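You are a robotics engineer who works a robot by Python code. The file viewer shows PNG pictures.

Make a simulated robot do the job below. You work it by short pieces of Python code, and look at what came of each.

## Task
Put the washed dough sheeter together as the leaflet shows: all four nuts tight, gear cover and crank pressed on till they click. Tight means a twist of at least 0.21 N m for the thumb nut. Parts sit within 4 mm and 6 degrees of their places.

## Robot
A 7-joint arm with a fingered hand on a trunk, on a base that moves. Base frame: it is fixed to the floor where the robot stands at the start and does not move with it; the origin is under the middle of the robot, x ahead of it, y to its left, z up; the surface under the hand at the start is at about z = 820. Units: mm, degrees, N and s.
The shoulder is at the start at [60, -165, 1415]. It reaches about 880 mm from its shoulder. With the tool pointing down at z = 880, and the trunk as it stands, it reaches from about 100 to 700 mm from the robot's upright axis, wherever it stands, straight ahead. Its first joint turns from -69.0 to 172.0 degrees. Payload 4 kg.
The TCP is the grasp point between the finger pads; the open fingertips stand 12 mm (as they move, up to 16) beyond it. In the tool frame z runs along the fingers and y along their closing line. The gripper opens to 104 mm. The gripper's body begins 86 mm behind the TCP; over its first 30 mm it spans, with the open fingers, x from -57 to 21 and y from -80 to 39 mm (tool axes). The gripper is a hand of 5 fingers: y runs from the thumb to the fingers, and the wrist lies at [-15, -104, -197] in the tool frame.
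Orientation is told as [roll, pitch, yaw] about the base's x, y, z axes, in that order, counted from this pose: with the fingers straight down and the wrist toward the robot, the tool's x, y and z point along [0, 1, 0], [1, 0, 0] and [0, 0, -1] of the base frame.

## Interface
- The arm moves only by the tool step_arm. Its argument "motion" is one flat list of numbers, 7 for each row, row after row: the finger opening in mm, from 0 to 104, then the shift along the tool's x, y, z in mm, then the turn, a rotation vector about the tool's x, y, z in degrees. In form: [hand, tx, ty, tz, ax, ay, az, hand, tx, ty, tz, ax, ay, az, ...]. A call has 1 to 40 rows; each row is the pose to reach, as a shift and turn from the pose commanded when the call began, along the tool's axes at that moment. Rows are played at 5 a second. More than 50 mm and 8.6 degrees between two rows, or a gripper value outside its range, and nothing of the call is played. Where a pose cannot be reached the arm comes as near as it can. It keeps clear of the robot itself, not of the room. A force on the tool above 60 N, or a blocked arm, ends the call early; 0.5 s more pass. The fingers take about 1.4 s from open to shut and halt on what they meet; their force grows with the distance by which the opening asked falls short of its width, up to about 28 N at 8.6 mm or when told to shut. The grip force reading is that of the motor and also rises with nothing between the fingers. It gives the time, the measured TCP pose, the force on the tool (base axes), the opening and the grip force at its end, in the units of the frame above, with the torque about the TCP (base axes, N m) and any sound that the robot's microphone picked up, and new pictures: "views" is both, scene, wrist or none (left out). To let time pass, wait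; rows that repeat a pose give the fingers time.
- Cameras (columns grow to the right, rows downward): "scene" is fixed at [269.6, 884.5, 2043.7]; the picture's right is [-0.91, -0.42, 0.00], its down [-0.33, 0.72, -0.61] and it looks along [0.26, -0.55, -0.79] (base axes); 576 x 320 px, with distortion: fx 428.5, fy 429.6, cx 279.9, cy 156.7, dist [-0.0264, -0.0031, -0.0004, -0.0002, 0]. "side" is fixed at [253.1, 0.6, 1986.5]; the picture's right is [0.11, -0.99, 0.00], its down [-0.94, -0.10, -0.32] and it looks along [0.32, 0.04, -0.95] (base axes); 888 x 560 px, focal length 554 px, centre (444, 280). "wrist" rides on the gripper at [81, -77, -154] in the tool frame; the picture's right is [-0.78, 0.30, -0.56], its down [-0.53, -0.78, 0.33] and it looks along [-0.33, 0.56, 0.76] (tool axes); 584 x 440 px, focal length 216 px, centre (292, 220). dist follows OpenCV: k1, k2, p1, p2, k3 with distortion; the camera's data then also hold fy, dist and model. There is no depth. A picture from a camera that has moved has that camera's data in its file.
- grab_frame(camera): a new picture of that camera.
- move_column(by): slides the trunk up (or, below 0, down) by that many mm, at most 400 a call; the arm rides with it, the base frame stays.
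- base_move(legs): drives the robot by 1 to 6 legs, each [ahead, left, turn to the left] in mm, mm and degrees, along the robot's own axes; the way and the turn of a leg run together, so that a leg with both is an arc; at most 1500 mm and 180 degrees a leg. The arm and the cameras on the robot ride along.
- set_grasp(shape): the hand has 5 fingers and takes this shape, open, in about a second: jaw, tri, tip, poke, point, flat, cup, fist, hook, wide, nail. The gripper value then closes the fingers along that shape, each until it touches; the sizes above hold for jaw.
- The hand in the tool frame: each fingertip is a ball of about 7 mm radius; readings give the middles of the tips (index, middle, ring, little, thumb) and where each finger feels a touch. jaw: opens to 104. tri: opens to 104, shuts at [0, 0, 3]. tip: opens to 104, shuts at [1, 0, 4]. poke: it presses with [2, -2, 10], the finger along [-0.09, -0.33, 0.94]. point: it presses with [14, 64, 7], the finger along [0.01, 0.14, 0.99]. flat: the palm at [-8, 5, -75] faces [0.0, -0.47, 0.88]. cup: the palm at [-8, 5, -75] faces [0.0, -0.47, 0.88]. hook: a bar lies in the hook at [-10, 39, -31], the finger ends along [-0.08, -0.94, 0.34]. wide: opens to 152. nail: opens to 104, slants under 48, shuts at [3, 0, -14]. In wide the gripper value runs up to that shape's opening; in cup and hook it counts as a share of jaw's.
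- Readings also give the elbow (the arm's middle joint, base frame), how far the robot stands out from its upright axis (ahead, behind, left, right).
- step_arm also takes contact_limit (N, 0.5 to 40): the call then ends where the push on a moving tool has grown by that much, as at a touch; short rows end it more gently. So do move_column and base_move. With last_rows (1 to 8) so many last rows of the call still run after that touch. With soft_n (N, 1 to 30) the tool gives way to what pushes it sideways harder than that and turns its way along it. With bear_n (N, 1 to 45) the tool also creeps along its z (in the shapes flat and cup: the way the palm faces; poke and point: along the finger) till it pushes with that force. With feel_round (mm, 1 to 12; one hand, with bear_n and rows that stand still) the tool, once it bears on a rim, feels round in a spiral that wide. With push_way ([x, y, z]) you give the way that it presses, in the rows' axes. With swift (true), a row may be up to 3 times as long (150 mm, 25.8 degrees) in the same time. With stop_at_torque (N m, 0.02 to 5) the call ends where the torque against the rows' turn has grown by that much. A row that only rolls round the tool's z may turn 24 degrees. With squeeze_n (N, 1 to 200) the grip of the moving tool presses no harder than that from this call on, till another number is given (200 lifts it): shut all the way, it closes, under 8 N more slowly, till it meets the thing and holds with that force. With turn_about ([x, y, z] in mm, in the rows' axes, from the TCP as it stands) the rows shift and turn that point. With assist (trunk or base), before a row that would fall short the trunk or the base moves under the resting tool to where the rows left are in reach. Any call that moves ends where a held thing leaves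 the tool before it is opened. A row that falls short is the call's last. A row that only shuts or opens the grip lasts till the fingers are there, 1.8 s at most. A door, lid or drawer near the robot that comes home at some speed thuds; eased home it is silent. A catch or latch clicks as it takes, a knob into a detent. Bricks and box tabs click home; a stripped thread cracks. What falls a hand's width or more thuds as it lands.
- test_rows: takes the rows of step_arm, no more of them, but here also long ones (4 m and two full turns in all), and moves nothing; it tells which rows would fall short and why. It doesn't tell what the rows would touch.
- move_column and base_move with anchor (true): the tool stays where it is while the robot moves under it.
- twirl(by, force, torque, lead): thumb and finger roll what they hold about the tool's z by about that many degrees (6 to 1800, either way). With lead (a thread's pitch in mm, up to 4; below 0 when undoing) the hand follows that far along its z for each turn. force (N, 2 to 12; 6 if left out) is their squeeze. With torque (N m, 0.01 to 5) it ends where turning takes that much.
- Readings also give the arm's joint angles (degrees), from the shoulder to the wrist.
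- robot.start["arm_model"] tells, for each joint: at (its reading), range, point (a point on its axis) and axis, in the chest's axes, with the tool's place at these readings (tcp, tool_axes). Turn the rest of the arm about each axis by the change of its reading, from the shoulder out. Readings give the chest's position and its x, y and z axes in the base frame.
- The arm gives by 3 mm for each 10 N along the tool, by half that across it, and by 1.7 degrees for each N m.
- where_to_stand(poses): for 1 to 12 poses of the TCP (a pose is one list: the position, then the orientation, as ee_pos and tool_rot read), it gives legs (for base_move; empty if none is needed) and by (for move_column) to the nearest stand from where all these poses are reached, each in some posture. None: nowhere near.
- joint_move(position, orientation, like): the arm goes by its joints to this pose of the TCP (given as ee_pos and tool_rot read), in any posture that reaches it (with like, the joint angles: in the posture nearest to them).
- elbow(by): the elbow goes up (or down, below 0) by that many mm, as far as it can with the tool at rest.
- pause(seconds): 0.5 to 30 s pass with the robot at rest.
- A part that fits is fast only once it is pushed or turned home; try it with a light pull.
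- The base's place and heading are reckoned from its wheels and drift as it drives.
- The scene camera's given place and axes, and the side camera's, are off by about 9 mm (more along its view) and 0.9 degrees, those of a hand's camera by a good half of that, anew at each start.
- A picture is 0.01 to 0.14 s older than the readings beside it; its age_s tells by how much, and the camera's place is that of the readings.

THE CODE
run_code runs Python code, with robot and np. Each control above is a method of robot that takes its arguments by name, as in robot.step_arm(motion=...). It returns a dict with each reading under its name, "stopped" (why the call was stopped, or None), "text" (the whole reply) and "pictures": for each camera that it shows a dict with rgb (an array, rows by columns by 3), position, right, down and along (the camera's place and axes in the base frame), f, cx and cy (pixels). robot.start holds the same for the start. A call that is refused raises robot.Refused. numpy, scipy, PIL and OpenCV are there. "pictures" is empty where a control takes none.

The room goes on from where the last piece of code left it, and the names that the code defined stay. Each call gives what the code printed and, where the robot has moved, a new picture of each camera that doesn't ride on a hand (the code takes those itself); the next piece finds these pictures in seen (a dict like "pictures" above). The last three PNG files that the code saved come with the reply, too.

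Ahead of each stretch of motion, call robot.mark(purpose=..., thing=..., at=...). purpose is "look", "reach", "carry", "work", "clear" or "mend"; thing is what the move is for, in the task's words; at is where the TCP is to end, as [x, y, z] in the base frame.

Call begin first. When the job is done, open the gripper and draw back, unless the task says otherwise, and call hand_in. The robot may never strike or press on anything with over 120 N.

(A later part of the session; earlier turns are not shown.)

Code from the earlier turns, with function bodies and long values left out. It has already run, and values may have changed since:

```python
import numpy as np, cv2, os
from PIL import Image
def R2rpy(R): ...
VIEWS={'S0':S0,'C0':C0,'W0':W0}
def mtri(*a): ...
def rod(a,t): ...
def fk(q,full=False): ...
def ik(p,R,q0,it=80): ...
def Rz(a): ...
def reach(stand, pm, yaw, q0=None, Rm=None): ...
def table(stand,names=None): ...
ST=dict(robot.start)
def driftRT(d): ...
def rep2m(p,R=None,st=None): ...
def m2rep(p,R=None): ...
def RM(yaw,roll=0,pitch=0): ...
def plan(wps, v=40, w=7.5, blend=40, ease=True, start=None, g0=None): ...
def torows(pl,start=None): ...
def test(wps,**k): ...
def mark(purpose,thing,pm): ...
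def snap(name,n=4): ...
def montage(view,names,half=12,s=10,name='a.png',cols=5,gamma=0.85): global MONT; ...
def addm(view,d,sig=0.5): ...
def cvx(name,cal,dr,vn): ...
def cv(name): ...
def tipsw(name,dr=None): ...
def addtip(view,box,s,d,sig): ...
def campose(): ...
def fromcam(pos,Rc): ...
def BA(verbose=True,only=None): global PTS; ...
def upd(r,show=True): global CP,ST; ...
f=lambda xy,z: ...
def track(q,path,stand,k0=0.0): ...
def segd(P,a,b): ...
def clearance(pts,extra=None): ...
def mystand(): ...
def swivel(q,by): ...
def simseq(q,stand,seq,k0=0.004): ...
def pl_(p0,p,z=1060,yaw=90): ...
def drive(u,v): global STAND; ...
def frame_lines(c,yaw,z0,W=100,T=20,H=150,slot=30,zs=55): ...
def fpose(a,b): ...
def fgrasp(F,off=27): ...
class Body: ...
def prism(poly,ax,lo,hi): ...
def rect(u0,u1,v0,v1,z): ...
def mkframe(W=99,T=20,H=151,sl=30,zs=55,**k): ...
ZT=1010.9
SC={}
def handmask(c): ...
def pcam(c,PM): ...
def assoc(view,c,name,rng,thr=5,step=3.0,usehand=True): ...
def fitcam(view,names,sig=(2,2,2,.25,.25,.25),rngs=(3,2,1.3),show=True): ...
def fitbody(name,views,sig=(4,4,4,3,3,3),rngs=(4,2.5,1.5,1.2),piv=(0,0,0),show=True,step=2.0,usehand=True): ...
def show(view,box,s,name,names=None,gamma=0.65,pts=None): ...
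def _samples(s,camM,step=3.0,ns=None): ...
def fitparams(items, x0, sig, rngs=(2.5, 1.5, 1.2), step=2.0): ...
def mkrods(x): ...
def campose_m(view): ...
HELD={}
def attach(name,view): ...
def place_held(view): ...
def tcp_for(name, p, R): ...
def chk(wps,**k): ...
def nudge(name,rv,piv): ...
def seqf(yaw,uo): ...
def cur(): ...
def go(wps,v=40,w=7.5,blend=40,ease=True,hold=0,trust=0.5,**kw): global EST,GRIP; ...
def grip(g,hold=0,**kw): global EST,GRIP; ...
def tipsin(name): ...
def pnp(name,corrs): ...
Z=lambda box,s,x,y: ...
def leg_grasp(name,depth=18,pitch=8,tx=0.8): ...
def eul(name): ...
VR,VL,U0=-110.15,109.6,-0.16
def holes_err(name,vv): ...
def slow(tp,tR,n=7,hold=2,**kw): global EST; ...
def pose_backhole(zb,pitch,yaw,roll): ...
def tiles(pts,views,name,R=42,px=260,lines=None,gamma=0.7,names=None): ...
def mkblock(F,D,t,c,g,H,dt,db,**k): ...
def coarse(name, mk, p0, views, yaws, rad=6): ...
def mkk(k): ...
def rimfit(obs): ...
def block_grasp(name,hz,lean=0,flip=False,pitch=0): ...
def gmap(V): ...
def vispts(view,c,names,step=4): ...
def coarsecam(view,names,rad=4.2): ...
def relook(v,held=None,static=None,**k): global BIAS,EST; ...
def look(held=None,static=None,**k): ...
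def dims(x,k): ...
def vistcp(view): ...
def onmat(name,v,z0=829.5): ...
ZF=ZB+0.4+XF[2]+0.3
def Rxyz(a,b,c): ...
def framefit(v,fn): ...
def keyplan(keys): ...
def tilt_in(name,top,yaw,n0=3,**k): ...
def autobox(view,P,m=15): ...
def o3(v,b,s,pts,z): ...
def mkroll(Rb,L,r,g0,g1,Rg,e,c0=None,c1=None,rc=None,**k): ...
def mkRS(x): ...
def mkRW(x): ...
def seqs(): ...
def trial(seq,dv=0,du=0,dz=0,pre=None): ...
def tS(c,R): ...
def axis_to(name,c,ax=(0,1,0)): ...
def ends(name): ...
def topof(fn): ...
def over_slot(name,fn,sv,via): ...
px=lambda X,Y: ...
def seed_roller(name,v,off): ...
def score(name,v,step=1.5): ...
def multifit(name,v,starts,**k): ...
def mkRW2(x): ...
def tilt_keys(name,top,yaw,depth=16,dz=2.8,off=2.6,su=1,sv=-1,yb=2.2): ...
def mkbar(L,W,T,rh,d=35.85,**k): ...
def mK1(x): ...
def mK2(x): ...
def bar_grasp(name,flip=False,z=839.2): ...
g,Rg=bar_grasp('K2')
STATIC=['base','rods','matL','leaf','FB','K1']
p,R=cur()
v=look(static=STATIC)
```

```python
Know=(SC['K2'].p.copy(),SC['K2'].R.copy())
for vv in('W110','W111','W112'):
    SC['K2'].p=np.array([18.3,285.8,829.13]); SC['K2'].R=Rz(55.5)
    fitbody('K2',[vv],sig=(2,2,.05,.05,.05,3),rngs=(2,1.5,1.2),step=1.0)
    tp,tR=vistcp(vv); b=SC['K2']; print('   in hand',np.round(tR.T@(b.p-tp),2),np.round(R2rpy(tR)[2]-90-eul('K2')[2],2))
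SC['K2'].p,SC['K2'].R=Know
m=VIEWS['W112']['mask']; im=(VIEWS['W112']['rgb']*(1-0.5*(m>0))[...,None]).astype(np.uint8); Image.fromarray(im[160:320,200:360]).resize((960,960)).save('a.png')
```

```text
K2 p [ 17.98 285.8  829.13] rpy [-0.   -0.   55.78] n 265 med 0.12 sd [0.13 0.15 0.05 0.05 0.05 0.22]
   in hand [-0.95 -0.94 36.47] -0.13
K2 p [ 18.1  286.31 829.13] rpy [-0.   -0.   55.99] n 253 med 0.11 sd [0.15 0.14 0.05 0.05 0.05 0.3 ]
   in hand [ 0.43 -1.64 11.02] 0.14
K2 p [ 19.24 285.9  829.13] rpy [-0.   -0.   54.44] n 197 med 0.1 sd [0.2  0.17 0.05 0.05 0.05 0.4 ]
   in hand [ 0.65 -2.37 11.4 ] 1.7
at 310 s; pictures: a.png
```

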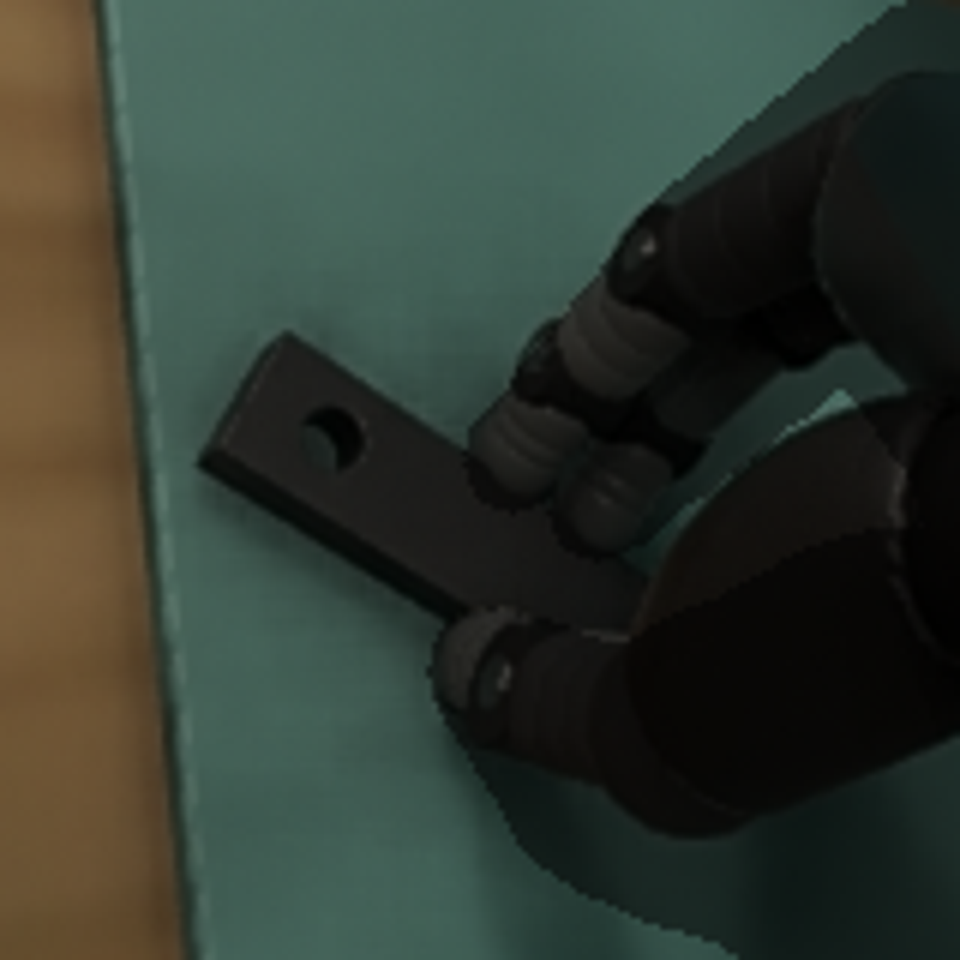

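```python
SC['K2'].p=np.array([19.24,285.9,829.13]); SC['K2'].R=Rz(54.44); attach('K2','W112'); place_held(v)
fitbody('K2',[v],sig=(1,1,.2,.3,.3,1),rngs=(1.5,1.2),step=1.0); attach('K2',v)
def bar_pose(name,vc,z,tilt,yaw=0,du=0,dv=0):
    # near hole's bottom centre on the near rod, at height z
    R=Rz(yaw)@Rxyz(0,-tilt,0); return tcp_for(name,np.array([U0-35.85+du,vc+dv,z])-R@[-35.9,0,0],R)
p,R=cur(); pk,Rk=bar_pose('K2',VL,ZT+4.5,5)
w=[(p+[0,0,70],None,None),([12,235,1030],RM(115,-3,-1),None),(pk+[2,12,26],Rk,None),(pk,Rk,None)]
print(pk,R2rpy(Rk)); chk(w,v=38,w=7)
r=go(w,v=38,w=7,hold=2)
STM=['base','rods','leaf','FA','FB','matL','RS','RW']
v=look('K2',static=STM,sig=(1,1,.25,.4,.4,1.5),rngs=(2,1.5,1.2),step=1.0); tipsin('K2')
def holes(name,vc):
    b=SC[name]; print('holes-rods',[np.round(b.p+b.R@[s*35.9,0,0]-[U0+s*35.85,vc,ZT],2).tolist() for s in(-1,1)])
holes('K2',VL)
show(v,np.array([205,190,345,320]),8,'a.png',names=['K2','FB','rods'])
```

```text
K2 p [ 18.95 284.74 844.73] rpy [-0.   -0.19 53.82] n 195 med 0.18 sd [0.21 0.2  0.2  0.3  0.71 0.41]
[  -0.77550529  112.02273969 1029.9618127 ] [-5.14993645 -0.4486908  92.32052453]
rows 12 err 0 clear 76 lim 21 [ 70  95 -94 122 113 -44 -68] | every row is in reach
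t 312.7 stop None | M [  -1.9  111.8 1029.9] [-5.3 -0.2 92.3] F [-0.3 -0.3 -0.6] T [ 0.02 -0.   -0.01] gap 16.0 gf 9.0 q [ 74  94 -98 123 111 -44 -66] elb [-225 -196 1342] {'mean force': [-0.02, -0.05, -0.84], 'touch': [[7.7, 8.1, 4.9], [-8.8, 7.9, 3.9], None, None, [-0.1, -14.2, 2.7]]}
W114 cam [-0.56 -1.58 -0.13  0.18 -0.22  0.17] n 355 med 0.25
  vis TCP [  -3.9  112.1 1029.5] [-5.58, -0.14, 92.15] vis-read [-0.7  2.2 -0.4]
K2 p [  -2.78  109.6  1018.05] rpy [-0.4  -5.39  0.68] n 194 med 0.11 sd [0.19 0.24 0.25 0.53 0.43 0.4 ]
tips in K2 [[-8.3, 14.9, 8.1], [9.0, 15.9, 7.8], [24.8, -2.1, 76.5], [37.4, -3.0, 81.9], [0.3, -16.6, 8.2]] touch [[-7.9, 10.4, 6.6], [8.6, 10.6, 7.7], None, None, [0.4, -11.7, 8.6]]
holes-rods [[-2.51, -0.43, 3.78], [-2.73, 0.43, 10.52]]
at 313 s; pictures: scene, side, a.png
```

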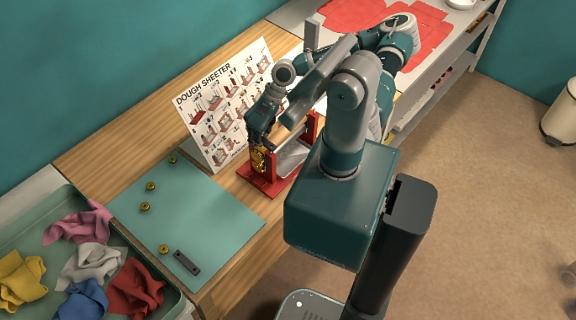

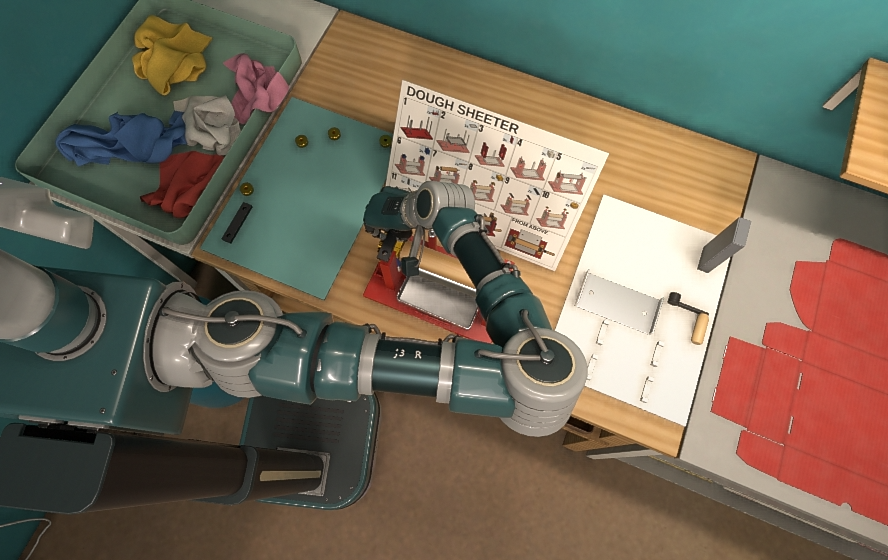

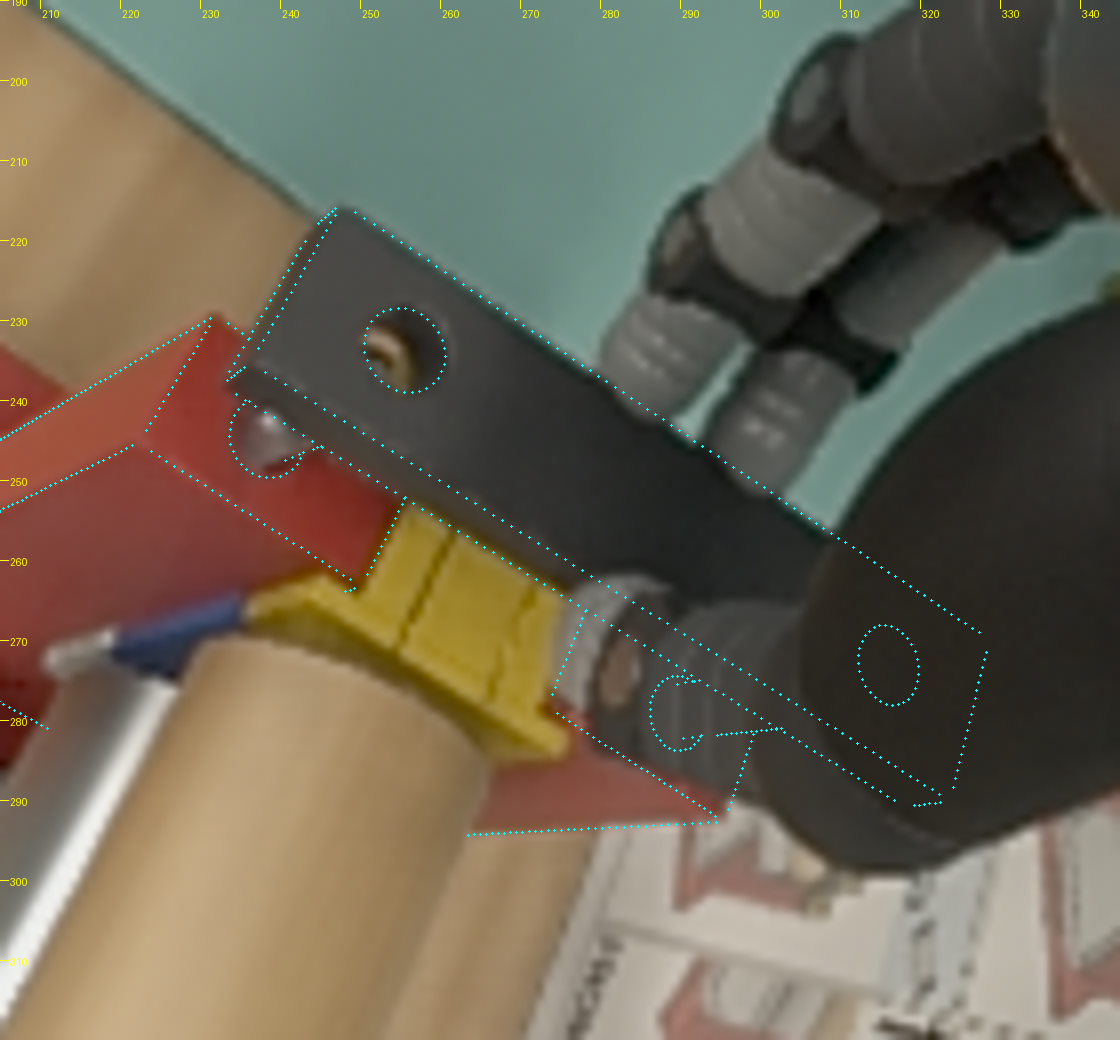

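```python
pk,Rk=bar_pose('K2',VL,ZT+1.3,5)
r=slow(pk,Rk,n=2,hold=2)
v=look('K2',static=STM,sig=(1,1,.25,.4,.4,1.5),rngs=(2,1.5,1.2),step=1.0); holes('K2',VL)
show(v,np.array([215,205,295,275]),14,'a.png',names=['K2','FB','rods'])
```

```text
t 313.6 stop None | M [  -0.7  111.9 1027.1] [-4.8 -0.7 91.8] F [ 0.6  1.1 -0.7] T [ 0.01  0.   -0.03] gap 16.0 gf 9.1 q [ 74  94 -98 122 112 -44 -66] elb [-221 -195 1343] {'mean force': [-0.53, 0.2, -0.85], 'touch': [[7.8, 7.5, 4.2], [-9.4, 7.1, 3.6], None, None, [0.5, -13.9, 2.1]]}
W115 cam [-0.93 -0.79  0.49  0.23 -0.3   0.08] n 348 med 0.24
  vis TCP [  -1.   112.2 1026.8] [-5.21, -0.65, 91.67] vis-read [-0.2  2.4 -0.5]
K2 p [  -0.04  109.81 1015.43] rpy [ 0.03 -4.99  0.2 ] n 189 med 0.11 sd [0.18 0.25 0.25 0.47 0.38 0.4 ]
holes-rods [[0.21, 0.09, 1.4], [0.03, 0.34, 7.65]]
at 314 s; pictures: scene, side, a.png
```

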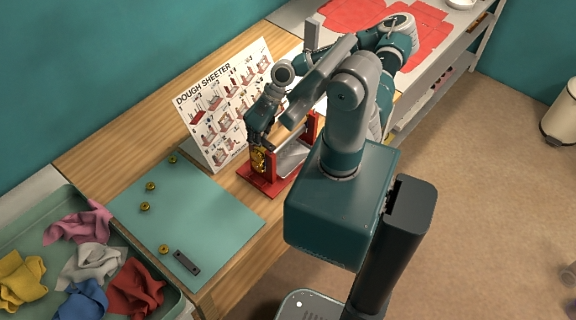

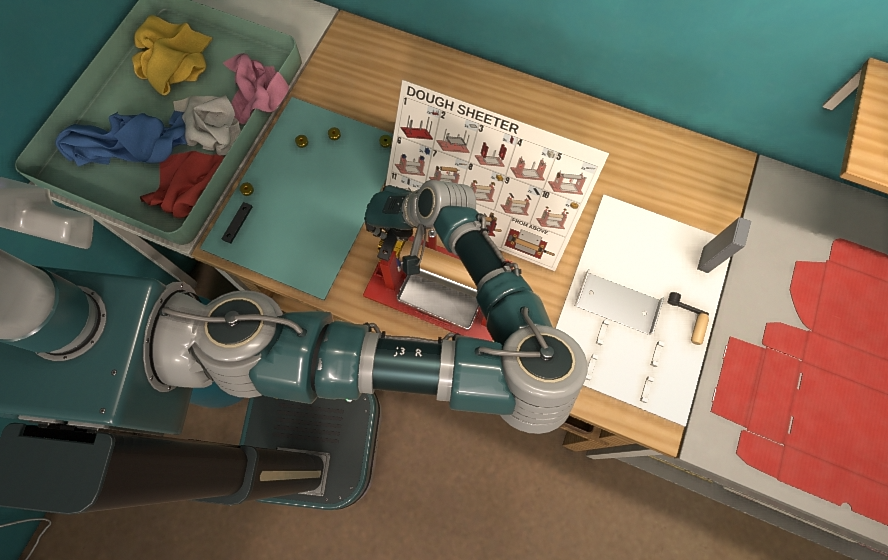

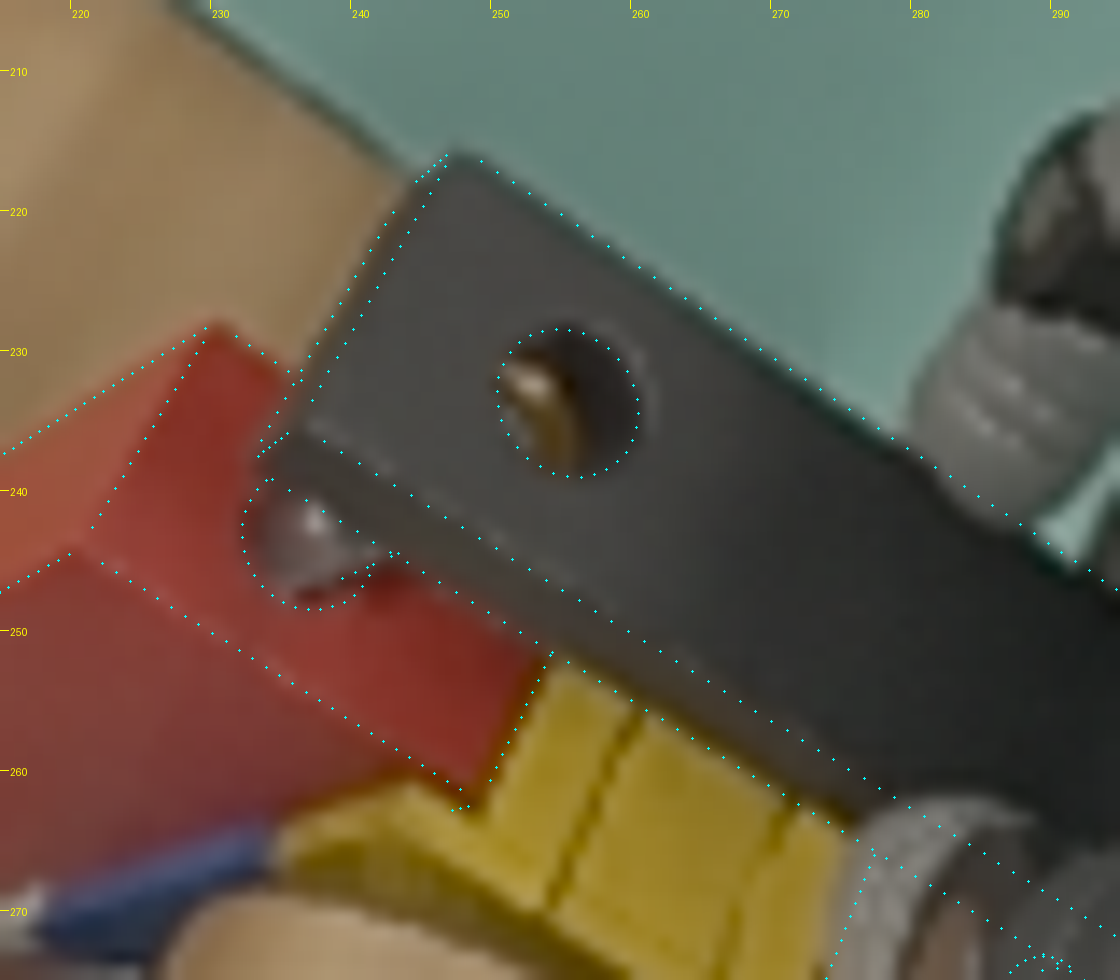

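```python
keys=[(bar_pose('K2',VL,ZT-4.5,5),2),(bar_pose('K2',VL,ZT-6.5,0),3),(bar_pose('K2',VL,ZF+3.5,0),4)]
r=upd(robot.step_arm(motion=torows(keyplan(keys)),contact_limit=2.5))
v=look('K2',static=STM,sig=(1,1,1,1,3,1.5),rngs=(3,2,1.2),step=1.0); holes('K2',VL); tipsin('K2')
show(v,np.array([205,190,345,320]),8,'a.png',names=['K2','FB','rods'])
```

```text
t 315.8 stop None | M [  0.5 113.4 999.3] [ 0.3 -0.8 91.2] F [-0.8  0.6 -0.6] T [-0.03  0.02  0.02] gap 16.0 gf 9.0 q [ 72  90 -99 116 115 -44 -68] elb [-199 -186 1334] {'touch': [[8.4, 7.5, 4.0], [-9.5, 8.5, 4.1], None, None, [0.3, -13.4, 3.3]]}
W116 cam [ 0.65 -1.41 -0.57  0.11 -0.12  0.06] n 333 med 0.23
  vis TCP [   1.   113.1 1000.6] [0.18, -0.81, 91.22] vis-read [0.4 2.  0.9]
K2 p [  0.15 110.51 989.22] rpy [-0.06  0.64 -0.74] n 173 med 0.17 sd [0.47 0.51 0.89 0.89 1.61 0.88]
holes-rods [[0.27, 1.37, -21.28], [0.35, 0.45, -22.08]]
tips in K2 [[-7.8, 14.9, 8.0], [9.5, 16.1, 7.7], [25.2, -2.0, 76.5], [37.8, -2.7, 82.0], [1.1, -16.5, 8.1]] touch [[-8.0, 9.8, 7.4], [9.9, 11.4, 7.4], None, None, [0.8, -10.8, 7.8]]
at 316 s; pictures: scene, side, a.png
```

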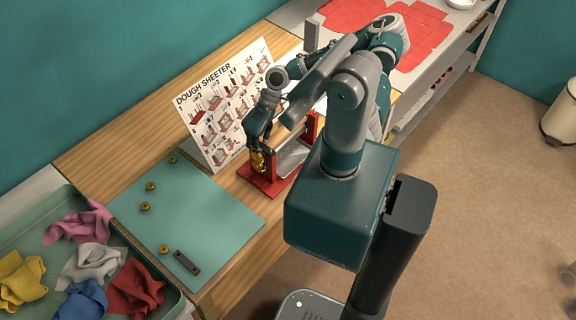

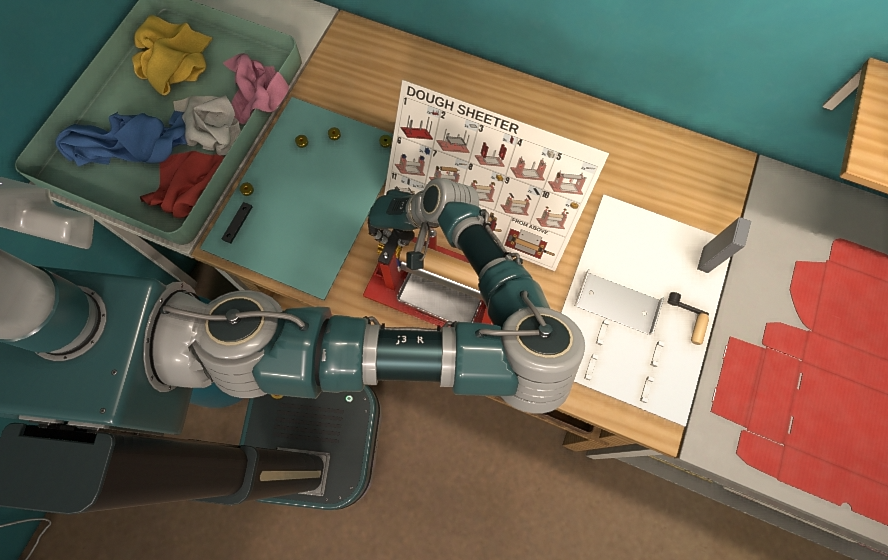

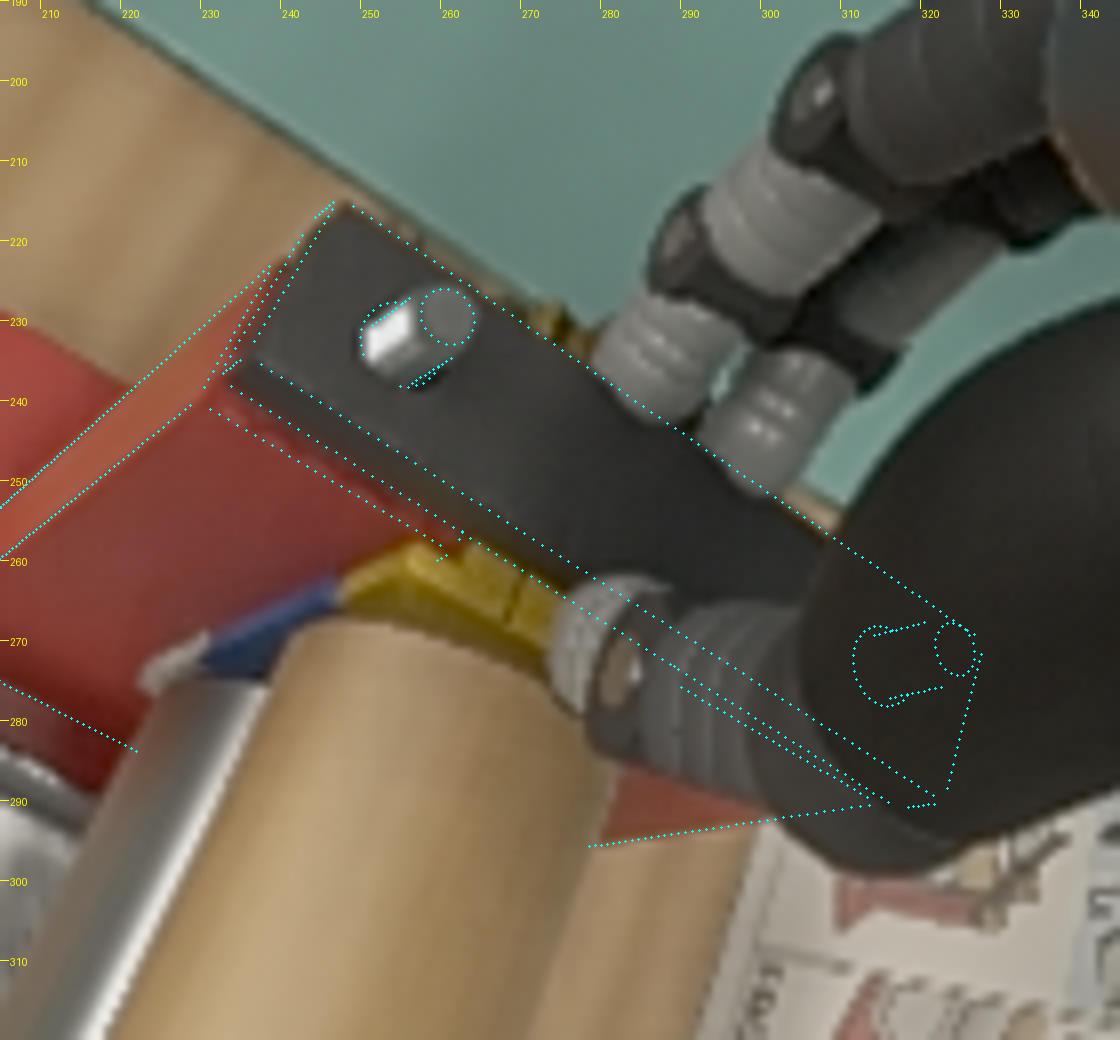

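```python
mark('clear','first black bar',[0,112,1035])
r=grip(37); HELD.clear(); SC['K2'].p=np.array([0,110,985.3]); SC['K2'].R=np.eye(3)
v=look(static=STM); fitbody('K2',[v],sig=(1,1,2,.5,.5,1),rngs=(2,1.5,1.2),step=1.0)
show(v,np.array([205,190,345,320]),8,'a.png',names=['K2','FB','rods'])
if abs(SC['K2'].p[2]-985.3)<2.5:
    p,R=cur(); r=go([([p[0],p[1],1032],None,None)],v=40)
    g,Rg=bar_grasp('K1'); mark('reach','second black bar',g)
    w=[([-3,170,1040],None,None),(g+[0,-45,120],Rg,38),(g+[0,0,28],Rg,38)]; chk(w+[(g,None,None)],v=45)
    r=go(w,v=45,hold=2)
    STATIC=['base','rods','matL','leaf','FB','K1']
    v=look(); fitbody('K1',[v],sig=(2,2,.2,.2,.2,3),rngs=(2,1.5,1.2))
    show(v,np.array([120,100,420,400]),3.6,'b.png',names=['K1','matL'])
```

```text
t 317.6 stop None | M [   0.9  113.4 1000.3] [ 0.3 -0.8 91.2] F [-0.8  0.9 -0.3] T [ 0.   -0.01  0.03] gap 36.2 gf 0.1 q [ 72  90 -99 116 115 -44 -68] elb [-199 -186 1334] {'mean force': [-0.27, -0.19, -0.1]}
W117 cam [ 0.65 -1.56 -0.51  0.13 -0.11  0.06] n 355 med 0.21
  vis TCP [   1.   113.3 1000.8] [0.14, -0.8, 91.22] vis-read [0.4 2.  0.9]
K2 p [  0.37 110.39 987.19] rpy [-0.02 -0.65 -0.34] n 235 med 0.16 sd [0.37 0.76 1.46 0.48 1.5  0.78]
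t 318.5 stop None | M [   2.6  111.5 1031.7] [ 0.3 -0.9 91.2] F [ 0.2 -0.3 -0.1] T [ 0.    0.   -0.02] gap 36.2 gf 0.1 q [ 74  92 -96 118 116 -49 -66] elb [-209 -192 1337] {}
rows 13 err 0 clear 78 lim 20 [ 54  24 -97  90  54 -32   2] | every row is in reach
t 321.5 stop None | M [-37.  494.  869.5] [ 0.1 -1.  90.2] F [-0.2  0.  -0.5] T [-0.01  0.04 -0.02] gap 36.3 gf 0.1 q [  61   25 -102   96   53  -33    9] elb [ -15   90 1184] {'mean force': [0.06, 0.22, -0.24]}
W118 cam [ 1.27 -0.71 -0.1   0.01 -0.   -0.09] n 123 med 0.11
  vis TCP [-37.1 493.7 869.3] [0.1, -0.96, 90.08] vis-read [0.3 1.8 0.5]
K1 p [-36.73 492.59 829.15] rpy [ 0.   -0.03 -0.53] n 111 med 0.11 sd [0.25 0.21 0.2  0.2  0.23 0.37]
at 321 s; pictures: scene, side, a.png, b.png
```

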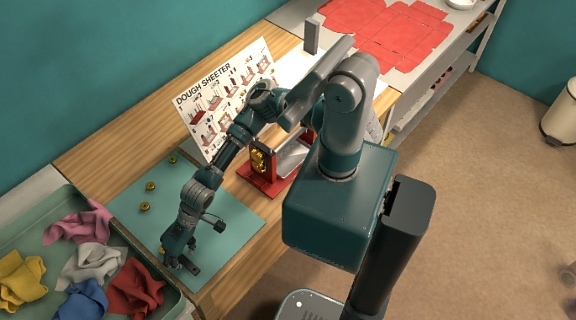

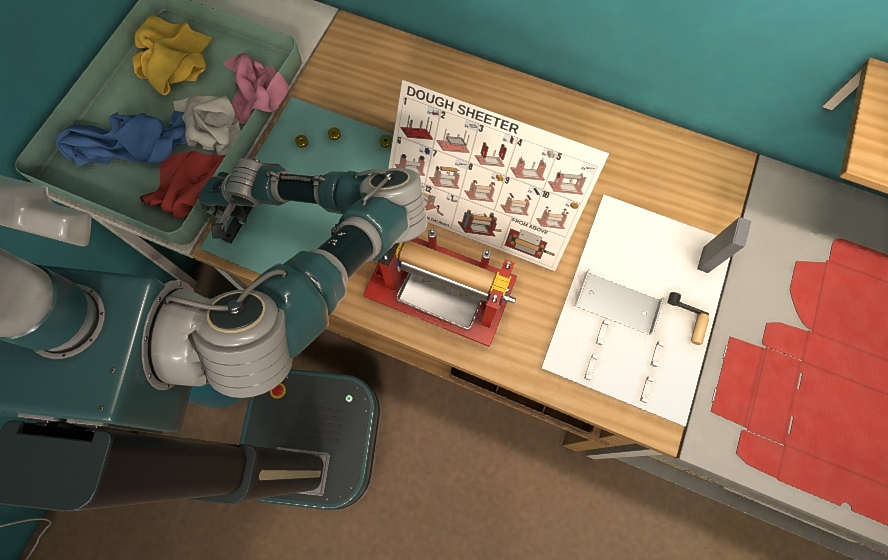

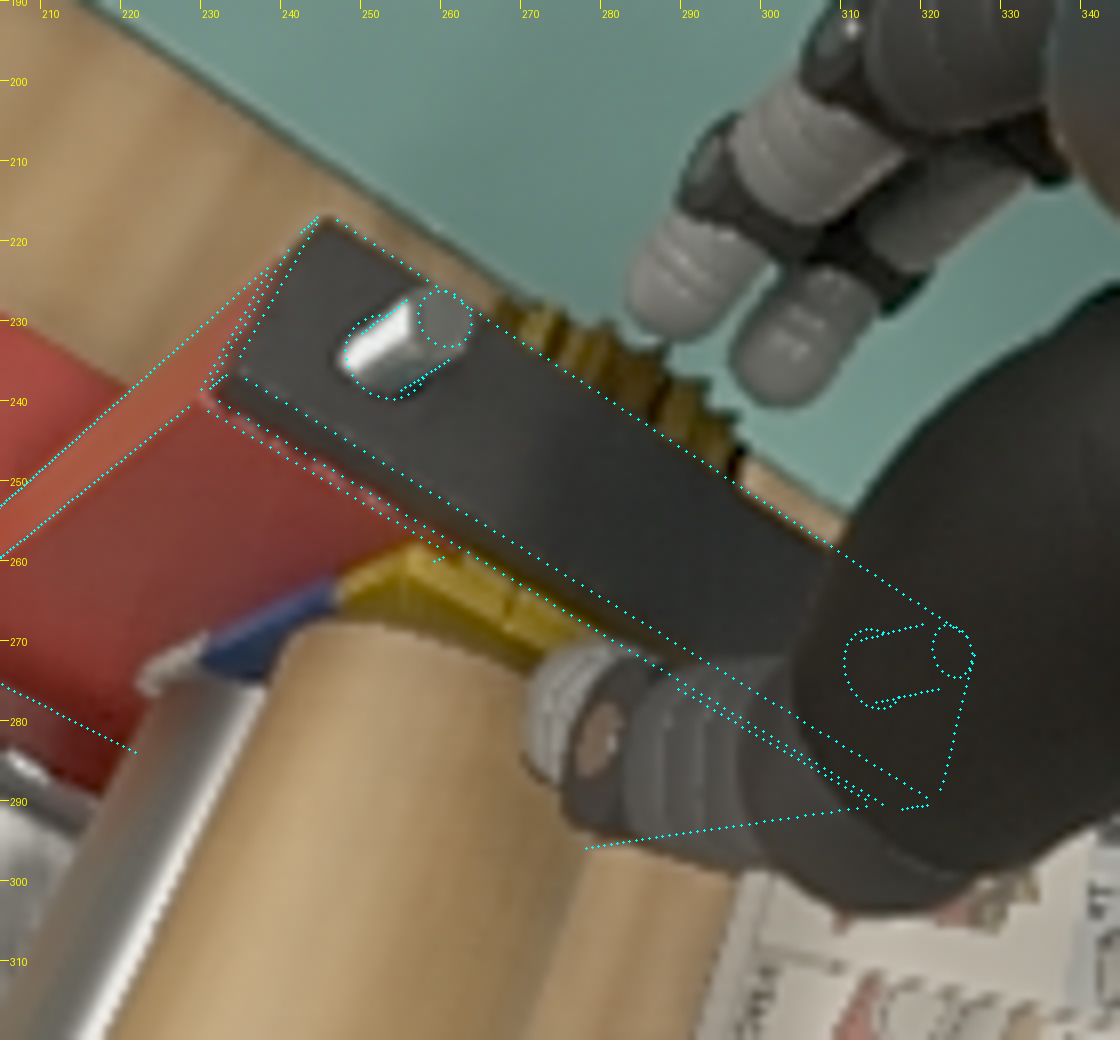

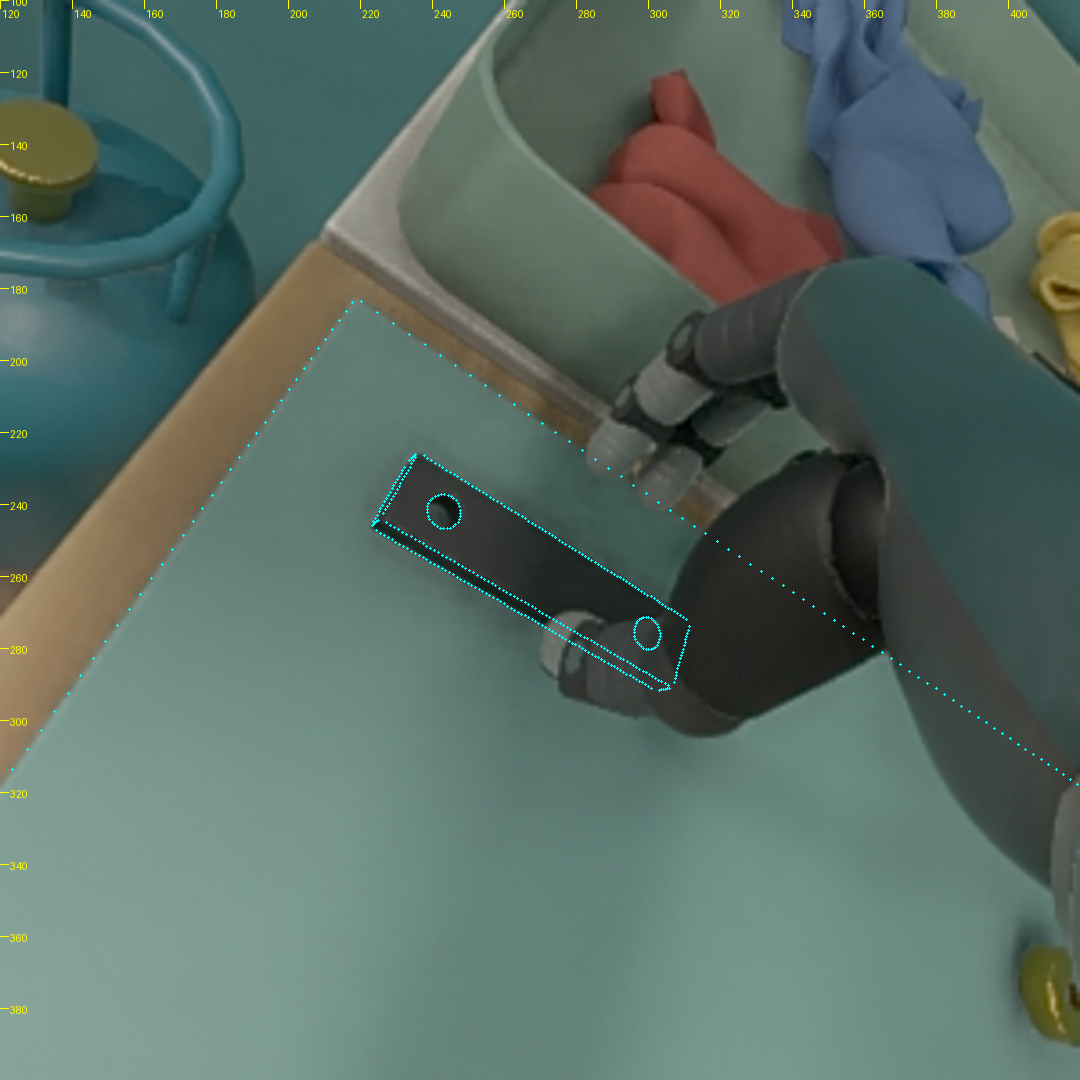

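```python
g,Rg=bar_grasp('K1'); Rg=RM(R2rpy(Rg)[2],0,0)
r=go([(g+[0,0,10],Rg,None),(g-[0,0,2.5],Rg,None)],v=12,blend=3,contact_limit=2.5)
v=look(); tipsin('K1'); d=cur()[0]-g; print(d)
if np.linalg.norm(d[:2])<3.5 and d[2]<2:
    r=grip(0,squeeze_n=9,bear_n=3.5)
    v=look(static=['base','rods','matL','leaf','FB']); fitbody('K1',[v],sig=(2,2,.05,.05,.05,3),rngs=(3,2,1.2),step=1.0); attach('K1',v); tipsin('K1')
show(v,np.array([200,160,360,320]),6,'a.png',names=['K1'])
```

```text
t 323.4 stop stopped in row 5: the force on the tool changed by as much as was asked; the commanded pose now lies on the row's line, as far along as the tool got | M [-36.7 494.8 840.4] [-0.1  0.  89.7] F [-0.6  0.9  1.5] T [-0.02  0.03 -0.01] gap 37.1 gf 0.0 q [  58   23 -103   91   52  -31    8] elb [ -20   97 1171] {'touch': [None, [-13.6, 23.8, 12.5], None, None, [3.6, -31.1, 12.2]], 'stopped in row 5': "the force on the tool changed by as much as was asked; the commanded pose now lies on the row's line, as far along as the tool got"}
W119 cam [ 1.69  0.94  0.63  0.05 -0.02 -0.1 ] n 114 med 0.1
  vis TCP [-34.7 494.  839.8] [-0.05, 0.06, 89.56] vis-read [ 2.3  1.  -0. ]
tips in K1 [[-6.7, 27.0, 6.7], [11.5, 27.2, 6.2], [27.0, -5.9, 66.6], [38.4, -7.0, 71.5], [2.4, -25.7, 8.2]] touch [None, [15.6, 25.2, -1.9], None, None, [-1.5, -29.7, -1.6]]
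[1.64967798 0.36927105 0.55485922]
t 324.6 stop None | M [-35.5 494.2 840.2] [-0.1 -0.  89.7] F [-0.9 -0.9  3.6] T [-0.07  0.04 -0.01] gap 15.7 gf 8.9 q [  58   24 -103   91   52  -31    8] elb [ -20   97 1171] {'touch': [[7.9, 9.6, 5.6], [-9.5, 9.7, 4.3], None, None, [0.7, -17.4, 7.2]]}
W120 cam [ 1.68  0.87  0.48  0.05 -0.03 -0.05] n 25 med 0.09
  vis TCP [-34.8 493.9 840.1] [-0.02, 0.01, 89.57] vis-read [2.2 1.  0.2]
K1 p [-36.51 491.1  829.15] rpy [ 0.   -0.04  1.53] n 200 med 0.09 sd [0.14 0.26 0.05 0.05 0.05 0.45]
tips in K1 [[-6.8, 17.3, 7.1], [10.3, 16.8, 7.1], [26.5, -5.5, 66.9], [37.6, -6.7, 73.0], [1.3, -17.9, 8.0]] touch [[-5.8, 12.6, 5.4], [11.6, 12.1, 6.7], None, None, [0.5, -14.6, 3.8]]
at 325 s; pictures: scene, side, a.png
```

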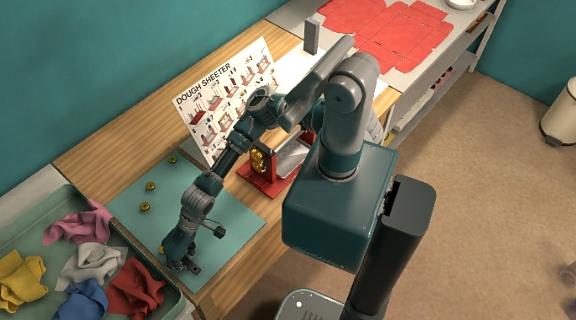

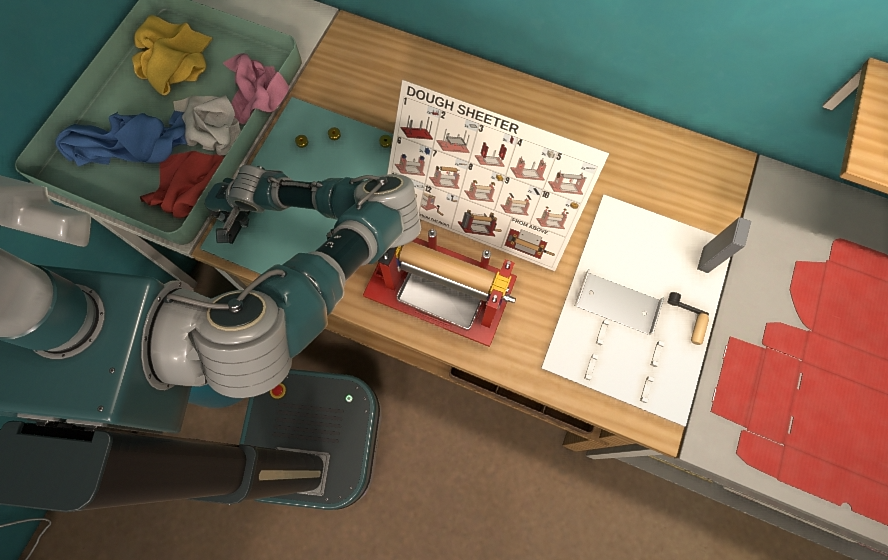

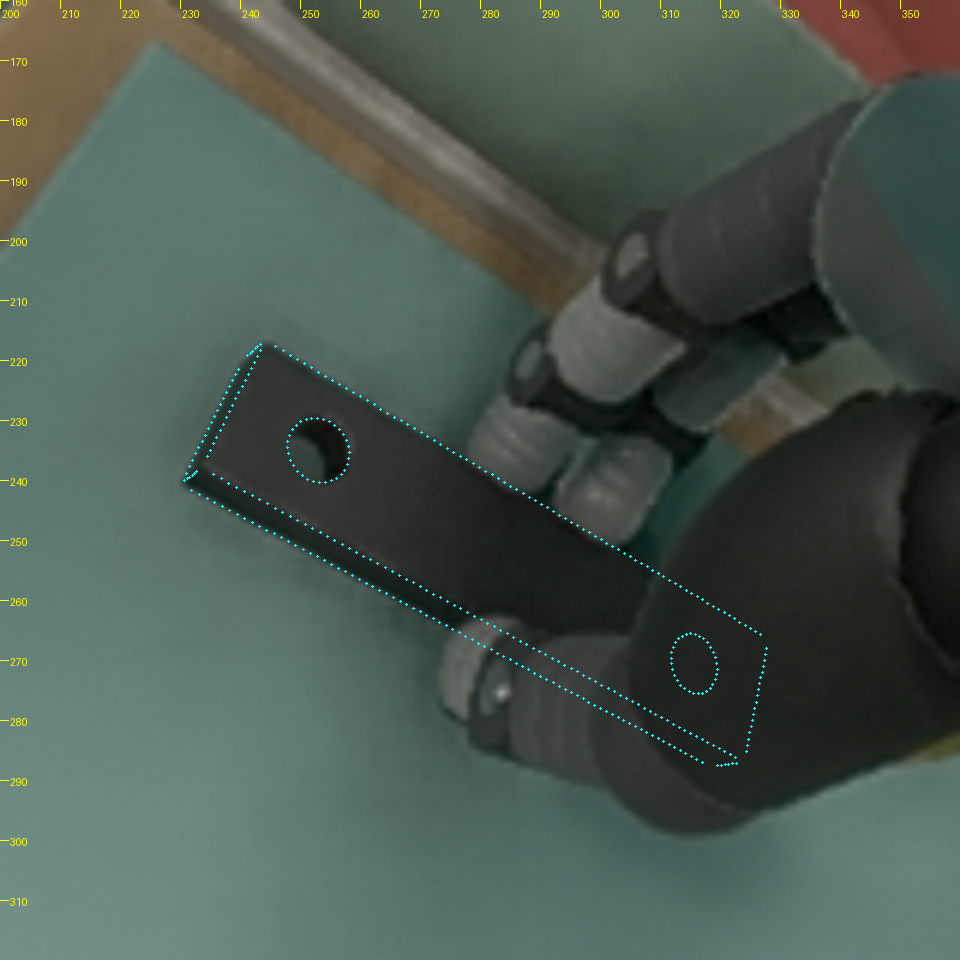

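```python
mark('carry','second black bar',[0,-110,999])
p,R=cur(); r=slow(p+[0,0,16],R,n=5,hold=2)
v=look(static=['base','rods','matL','leaf','FB']); fitbody('K1',[v],sig=(1,1.5,.4,1,.5,3),rngs=(3,2,1.2),step=1.0); attach('K1',v); tipsin('K1')
show(v,np.array([200,160,360,320]),6,'a.png',names=['K1'])
p,R=cur(); pk,Rk=bar_pose('K1',VR,ZT+4.5,5)
w=[(p+[0,-5,70],None,None),([-5,300,1020],RM(90,-2,0),None),([5,150,1052],RM(90,-3,0),None),(pk+[2,40,24],Rk,None),(pk,Rk,None)]
print(pk,R2rpy(Rk)); chk(w,v=42,w=7)
```

```text
t 326.1 stop None | M [-33.9 492.1 855.6] [-0.1  0.  89.1] F [-0.2  0.2 -0.7] T [-0.03  0.    0.  ] gap 13.7 gf 8.8 q [  59   25 -102   94   52  -33   10] elb [ -22   90 1178] {'mean force': [0.13, 0.45, -0.49], 'touch': [[9.1, 8.6, 4.1], [-9.9, 8.5, 3.7], None, None, [0.2, -13.2, 2.8]]}
W121 cam [ 1.05  0.4   0.34  0.04 -0.02 -0.05] n 25 med 0.1
  vis TCP [-34.4 492.5 855.6] [-0.06, 0.05, 89.09] vis-read [1.4 1.5 0.2]
K1 p [-37.46 489.79 849.37] rpy [20.81 -0.73 -0.85] n 182 med 0.3 sd [0.44 0.85 1.87 1.76 2.13 0.67]
tips in K1 [[-6.0, 16.8, -3.8], [12.1, 15.5, -4.6], [28.8, 22.6, 66.7], [41.0, 23.5, 72.1], [3.3, -12.8, 8.4]] touch [[-6.0, 11.4, -2.0], [13.0, 11.3, -1.7], None, None, [2.8, -8.6, 6.9]]
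[   2.41683038 -105.39973168 1023.62583521] [-4.70941865 20.76893429 88.02514302]
rows 19 err 0 clear 108 lim 18 [ 72 106 -94 107 105 -60 -80] | every row is in reach
at 326 s; pictures: scene, side, a.png
```

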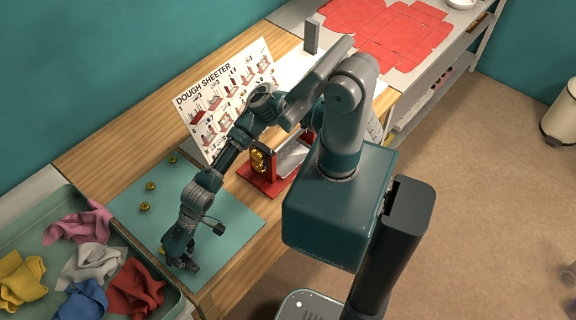

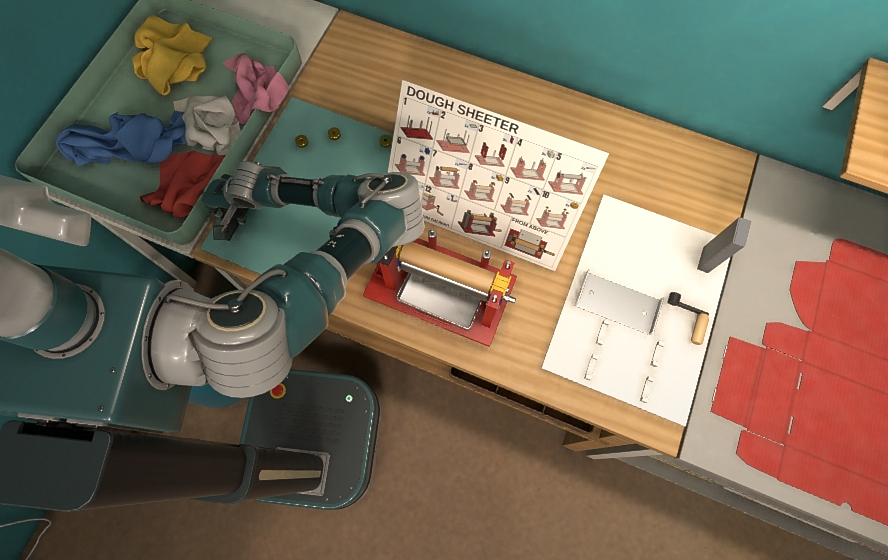

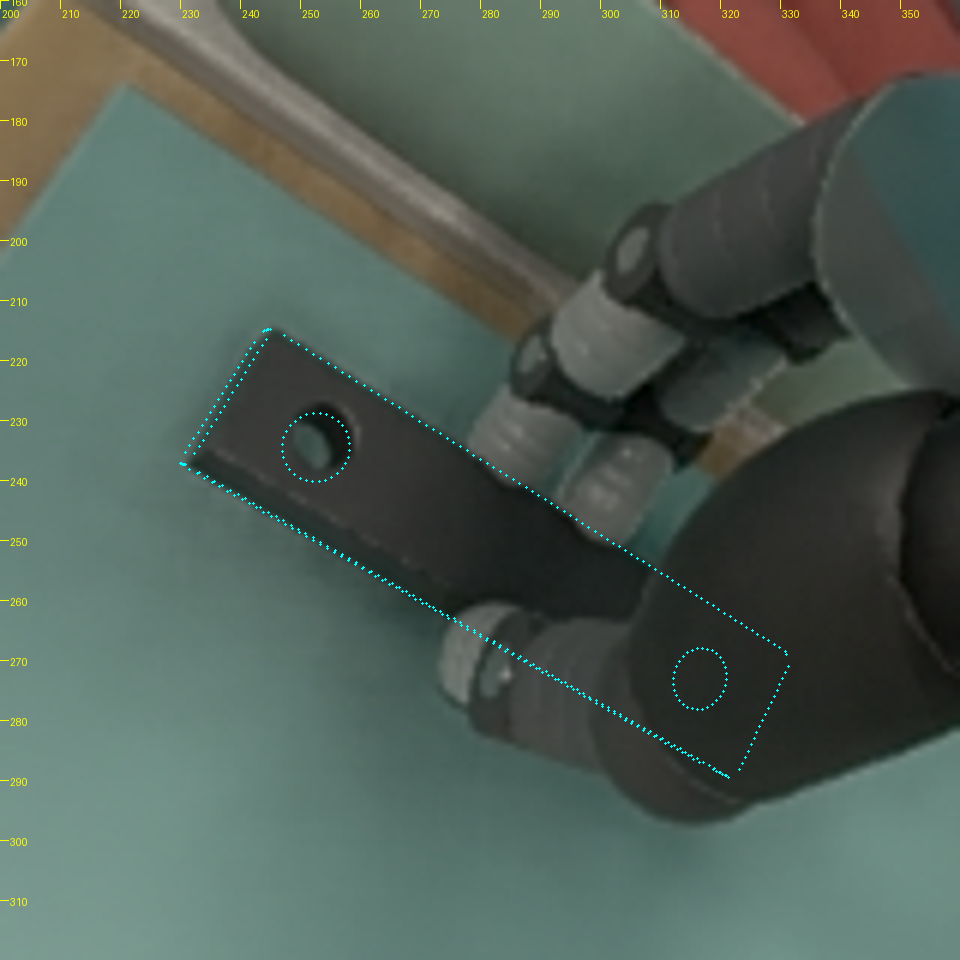

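```python
tp,tR=vistcp(v)
SC['K1'].p=tp+tR@[0.8,-1.5,11.0]; SC['K1'].R=Rz(R2rpy(tR)[2]-90)
multifit('K1',v,[(np.array([du,dv,0]),(0,0,rz)) for du in(-1,0.5) for dv in(-1,0,1) for rz in(-1.5,0,1.5)],sig=(1,1,.25,.5,.3,2),rngs=(1.5,1.2),step=1.0); attach('K1',v); tipsin('K1')
show(v,np.array([215,195,325,285]),10,'a.png',names=['K1']); print(ST['fingertips'])
```

```text
115.6 [-36.4 490.9 844.6] [-0.1 -0.  -0.7] [  1.3 110.   -0.1]
115.6 [-36.4 490.9 844.6] [-0.1 -0.  -0.7] [  1.4 110.   -0.1]
115.6 [-36.4 490.9 844.6] [-0.1 -0.  -0.7] [  1.4 110.   -0.1]
115.6 [-36.4 490.9 844.6] [-0.1 -0.  -0.7] [  1.4 110.   -0.1]
tips in K1 [[-7.0, 15.9, 7.1], [11.0, 14.9, 6.1], [27.0, -3.9, 75.5], [39.0, -5.0, 80.9], [2.2, -16.1, 8.1]] touch [[-7.1, 10.2, 6.9], [11.9, 10.0, 7.3], None, None, [1.7, -11.6, 8.2]]
[[9.1, 14.3, 3.9], [-9.0, 13.4, 4.9], [-25.0, -5.3, -64.5], [-37.1, -6.4, -69.9], [-0.3, -17.7, 2.9]]
at 326 s; pictures: a.png
```

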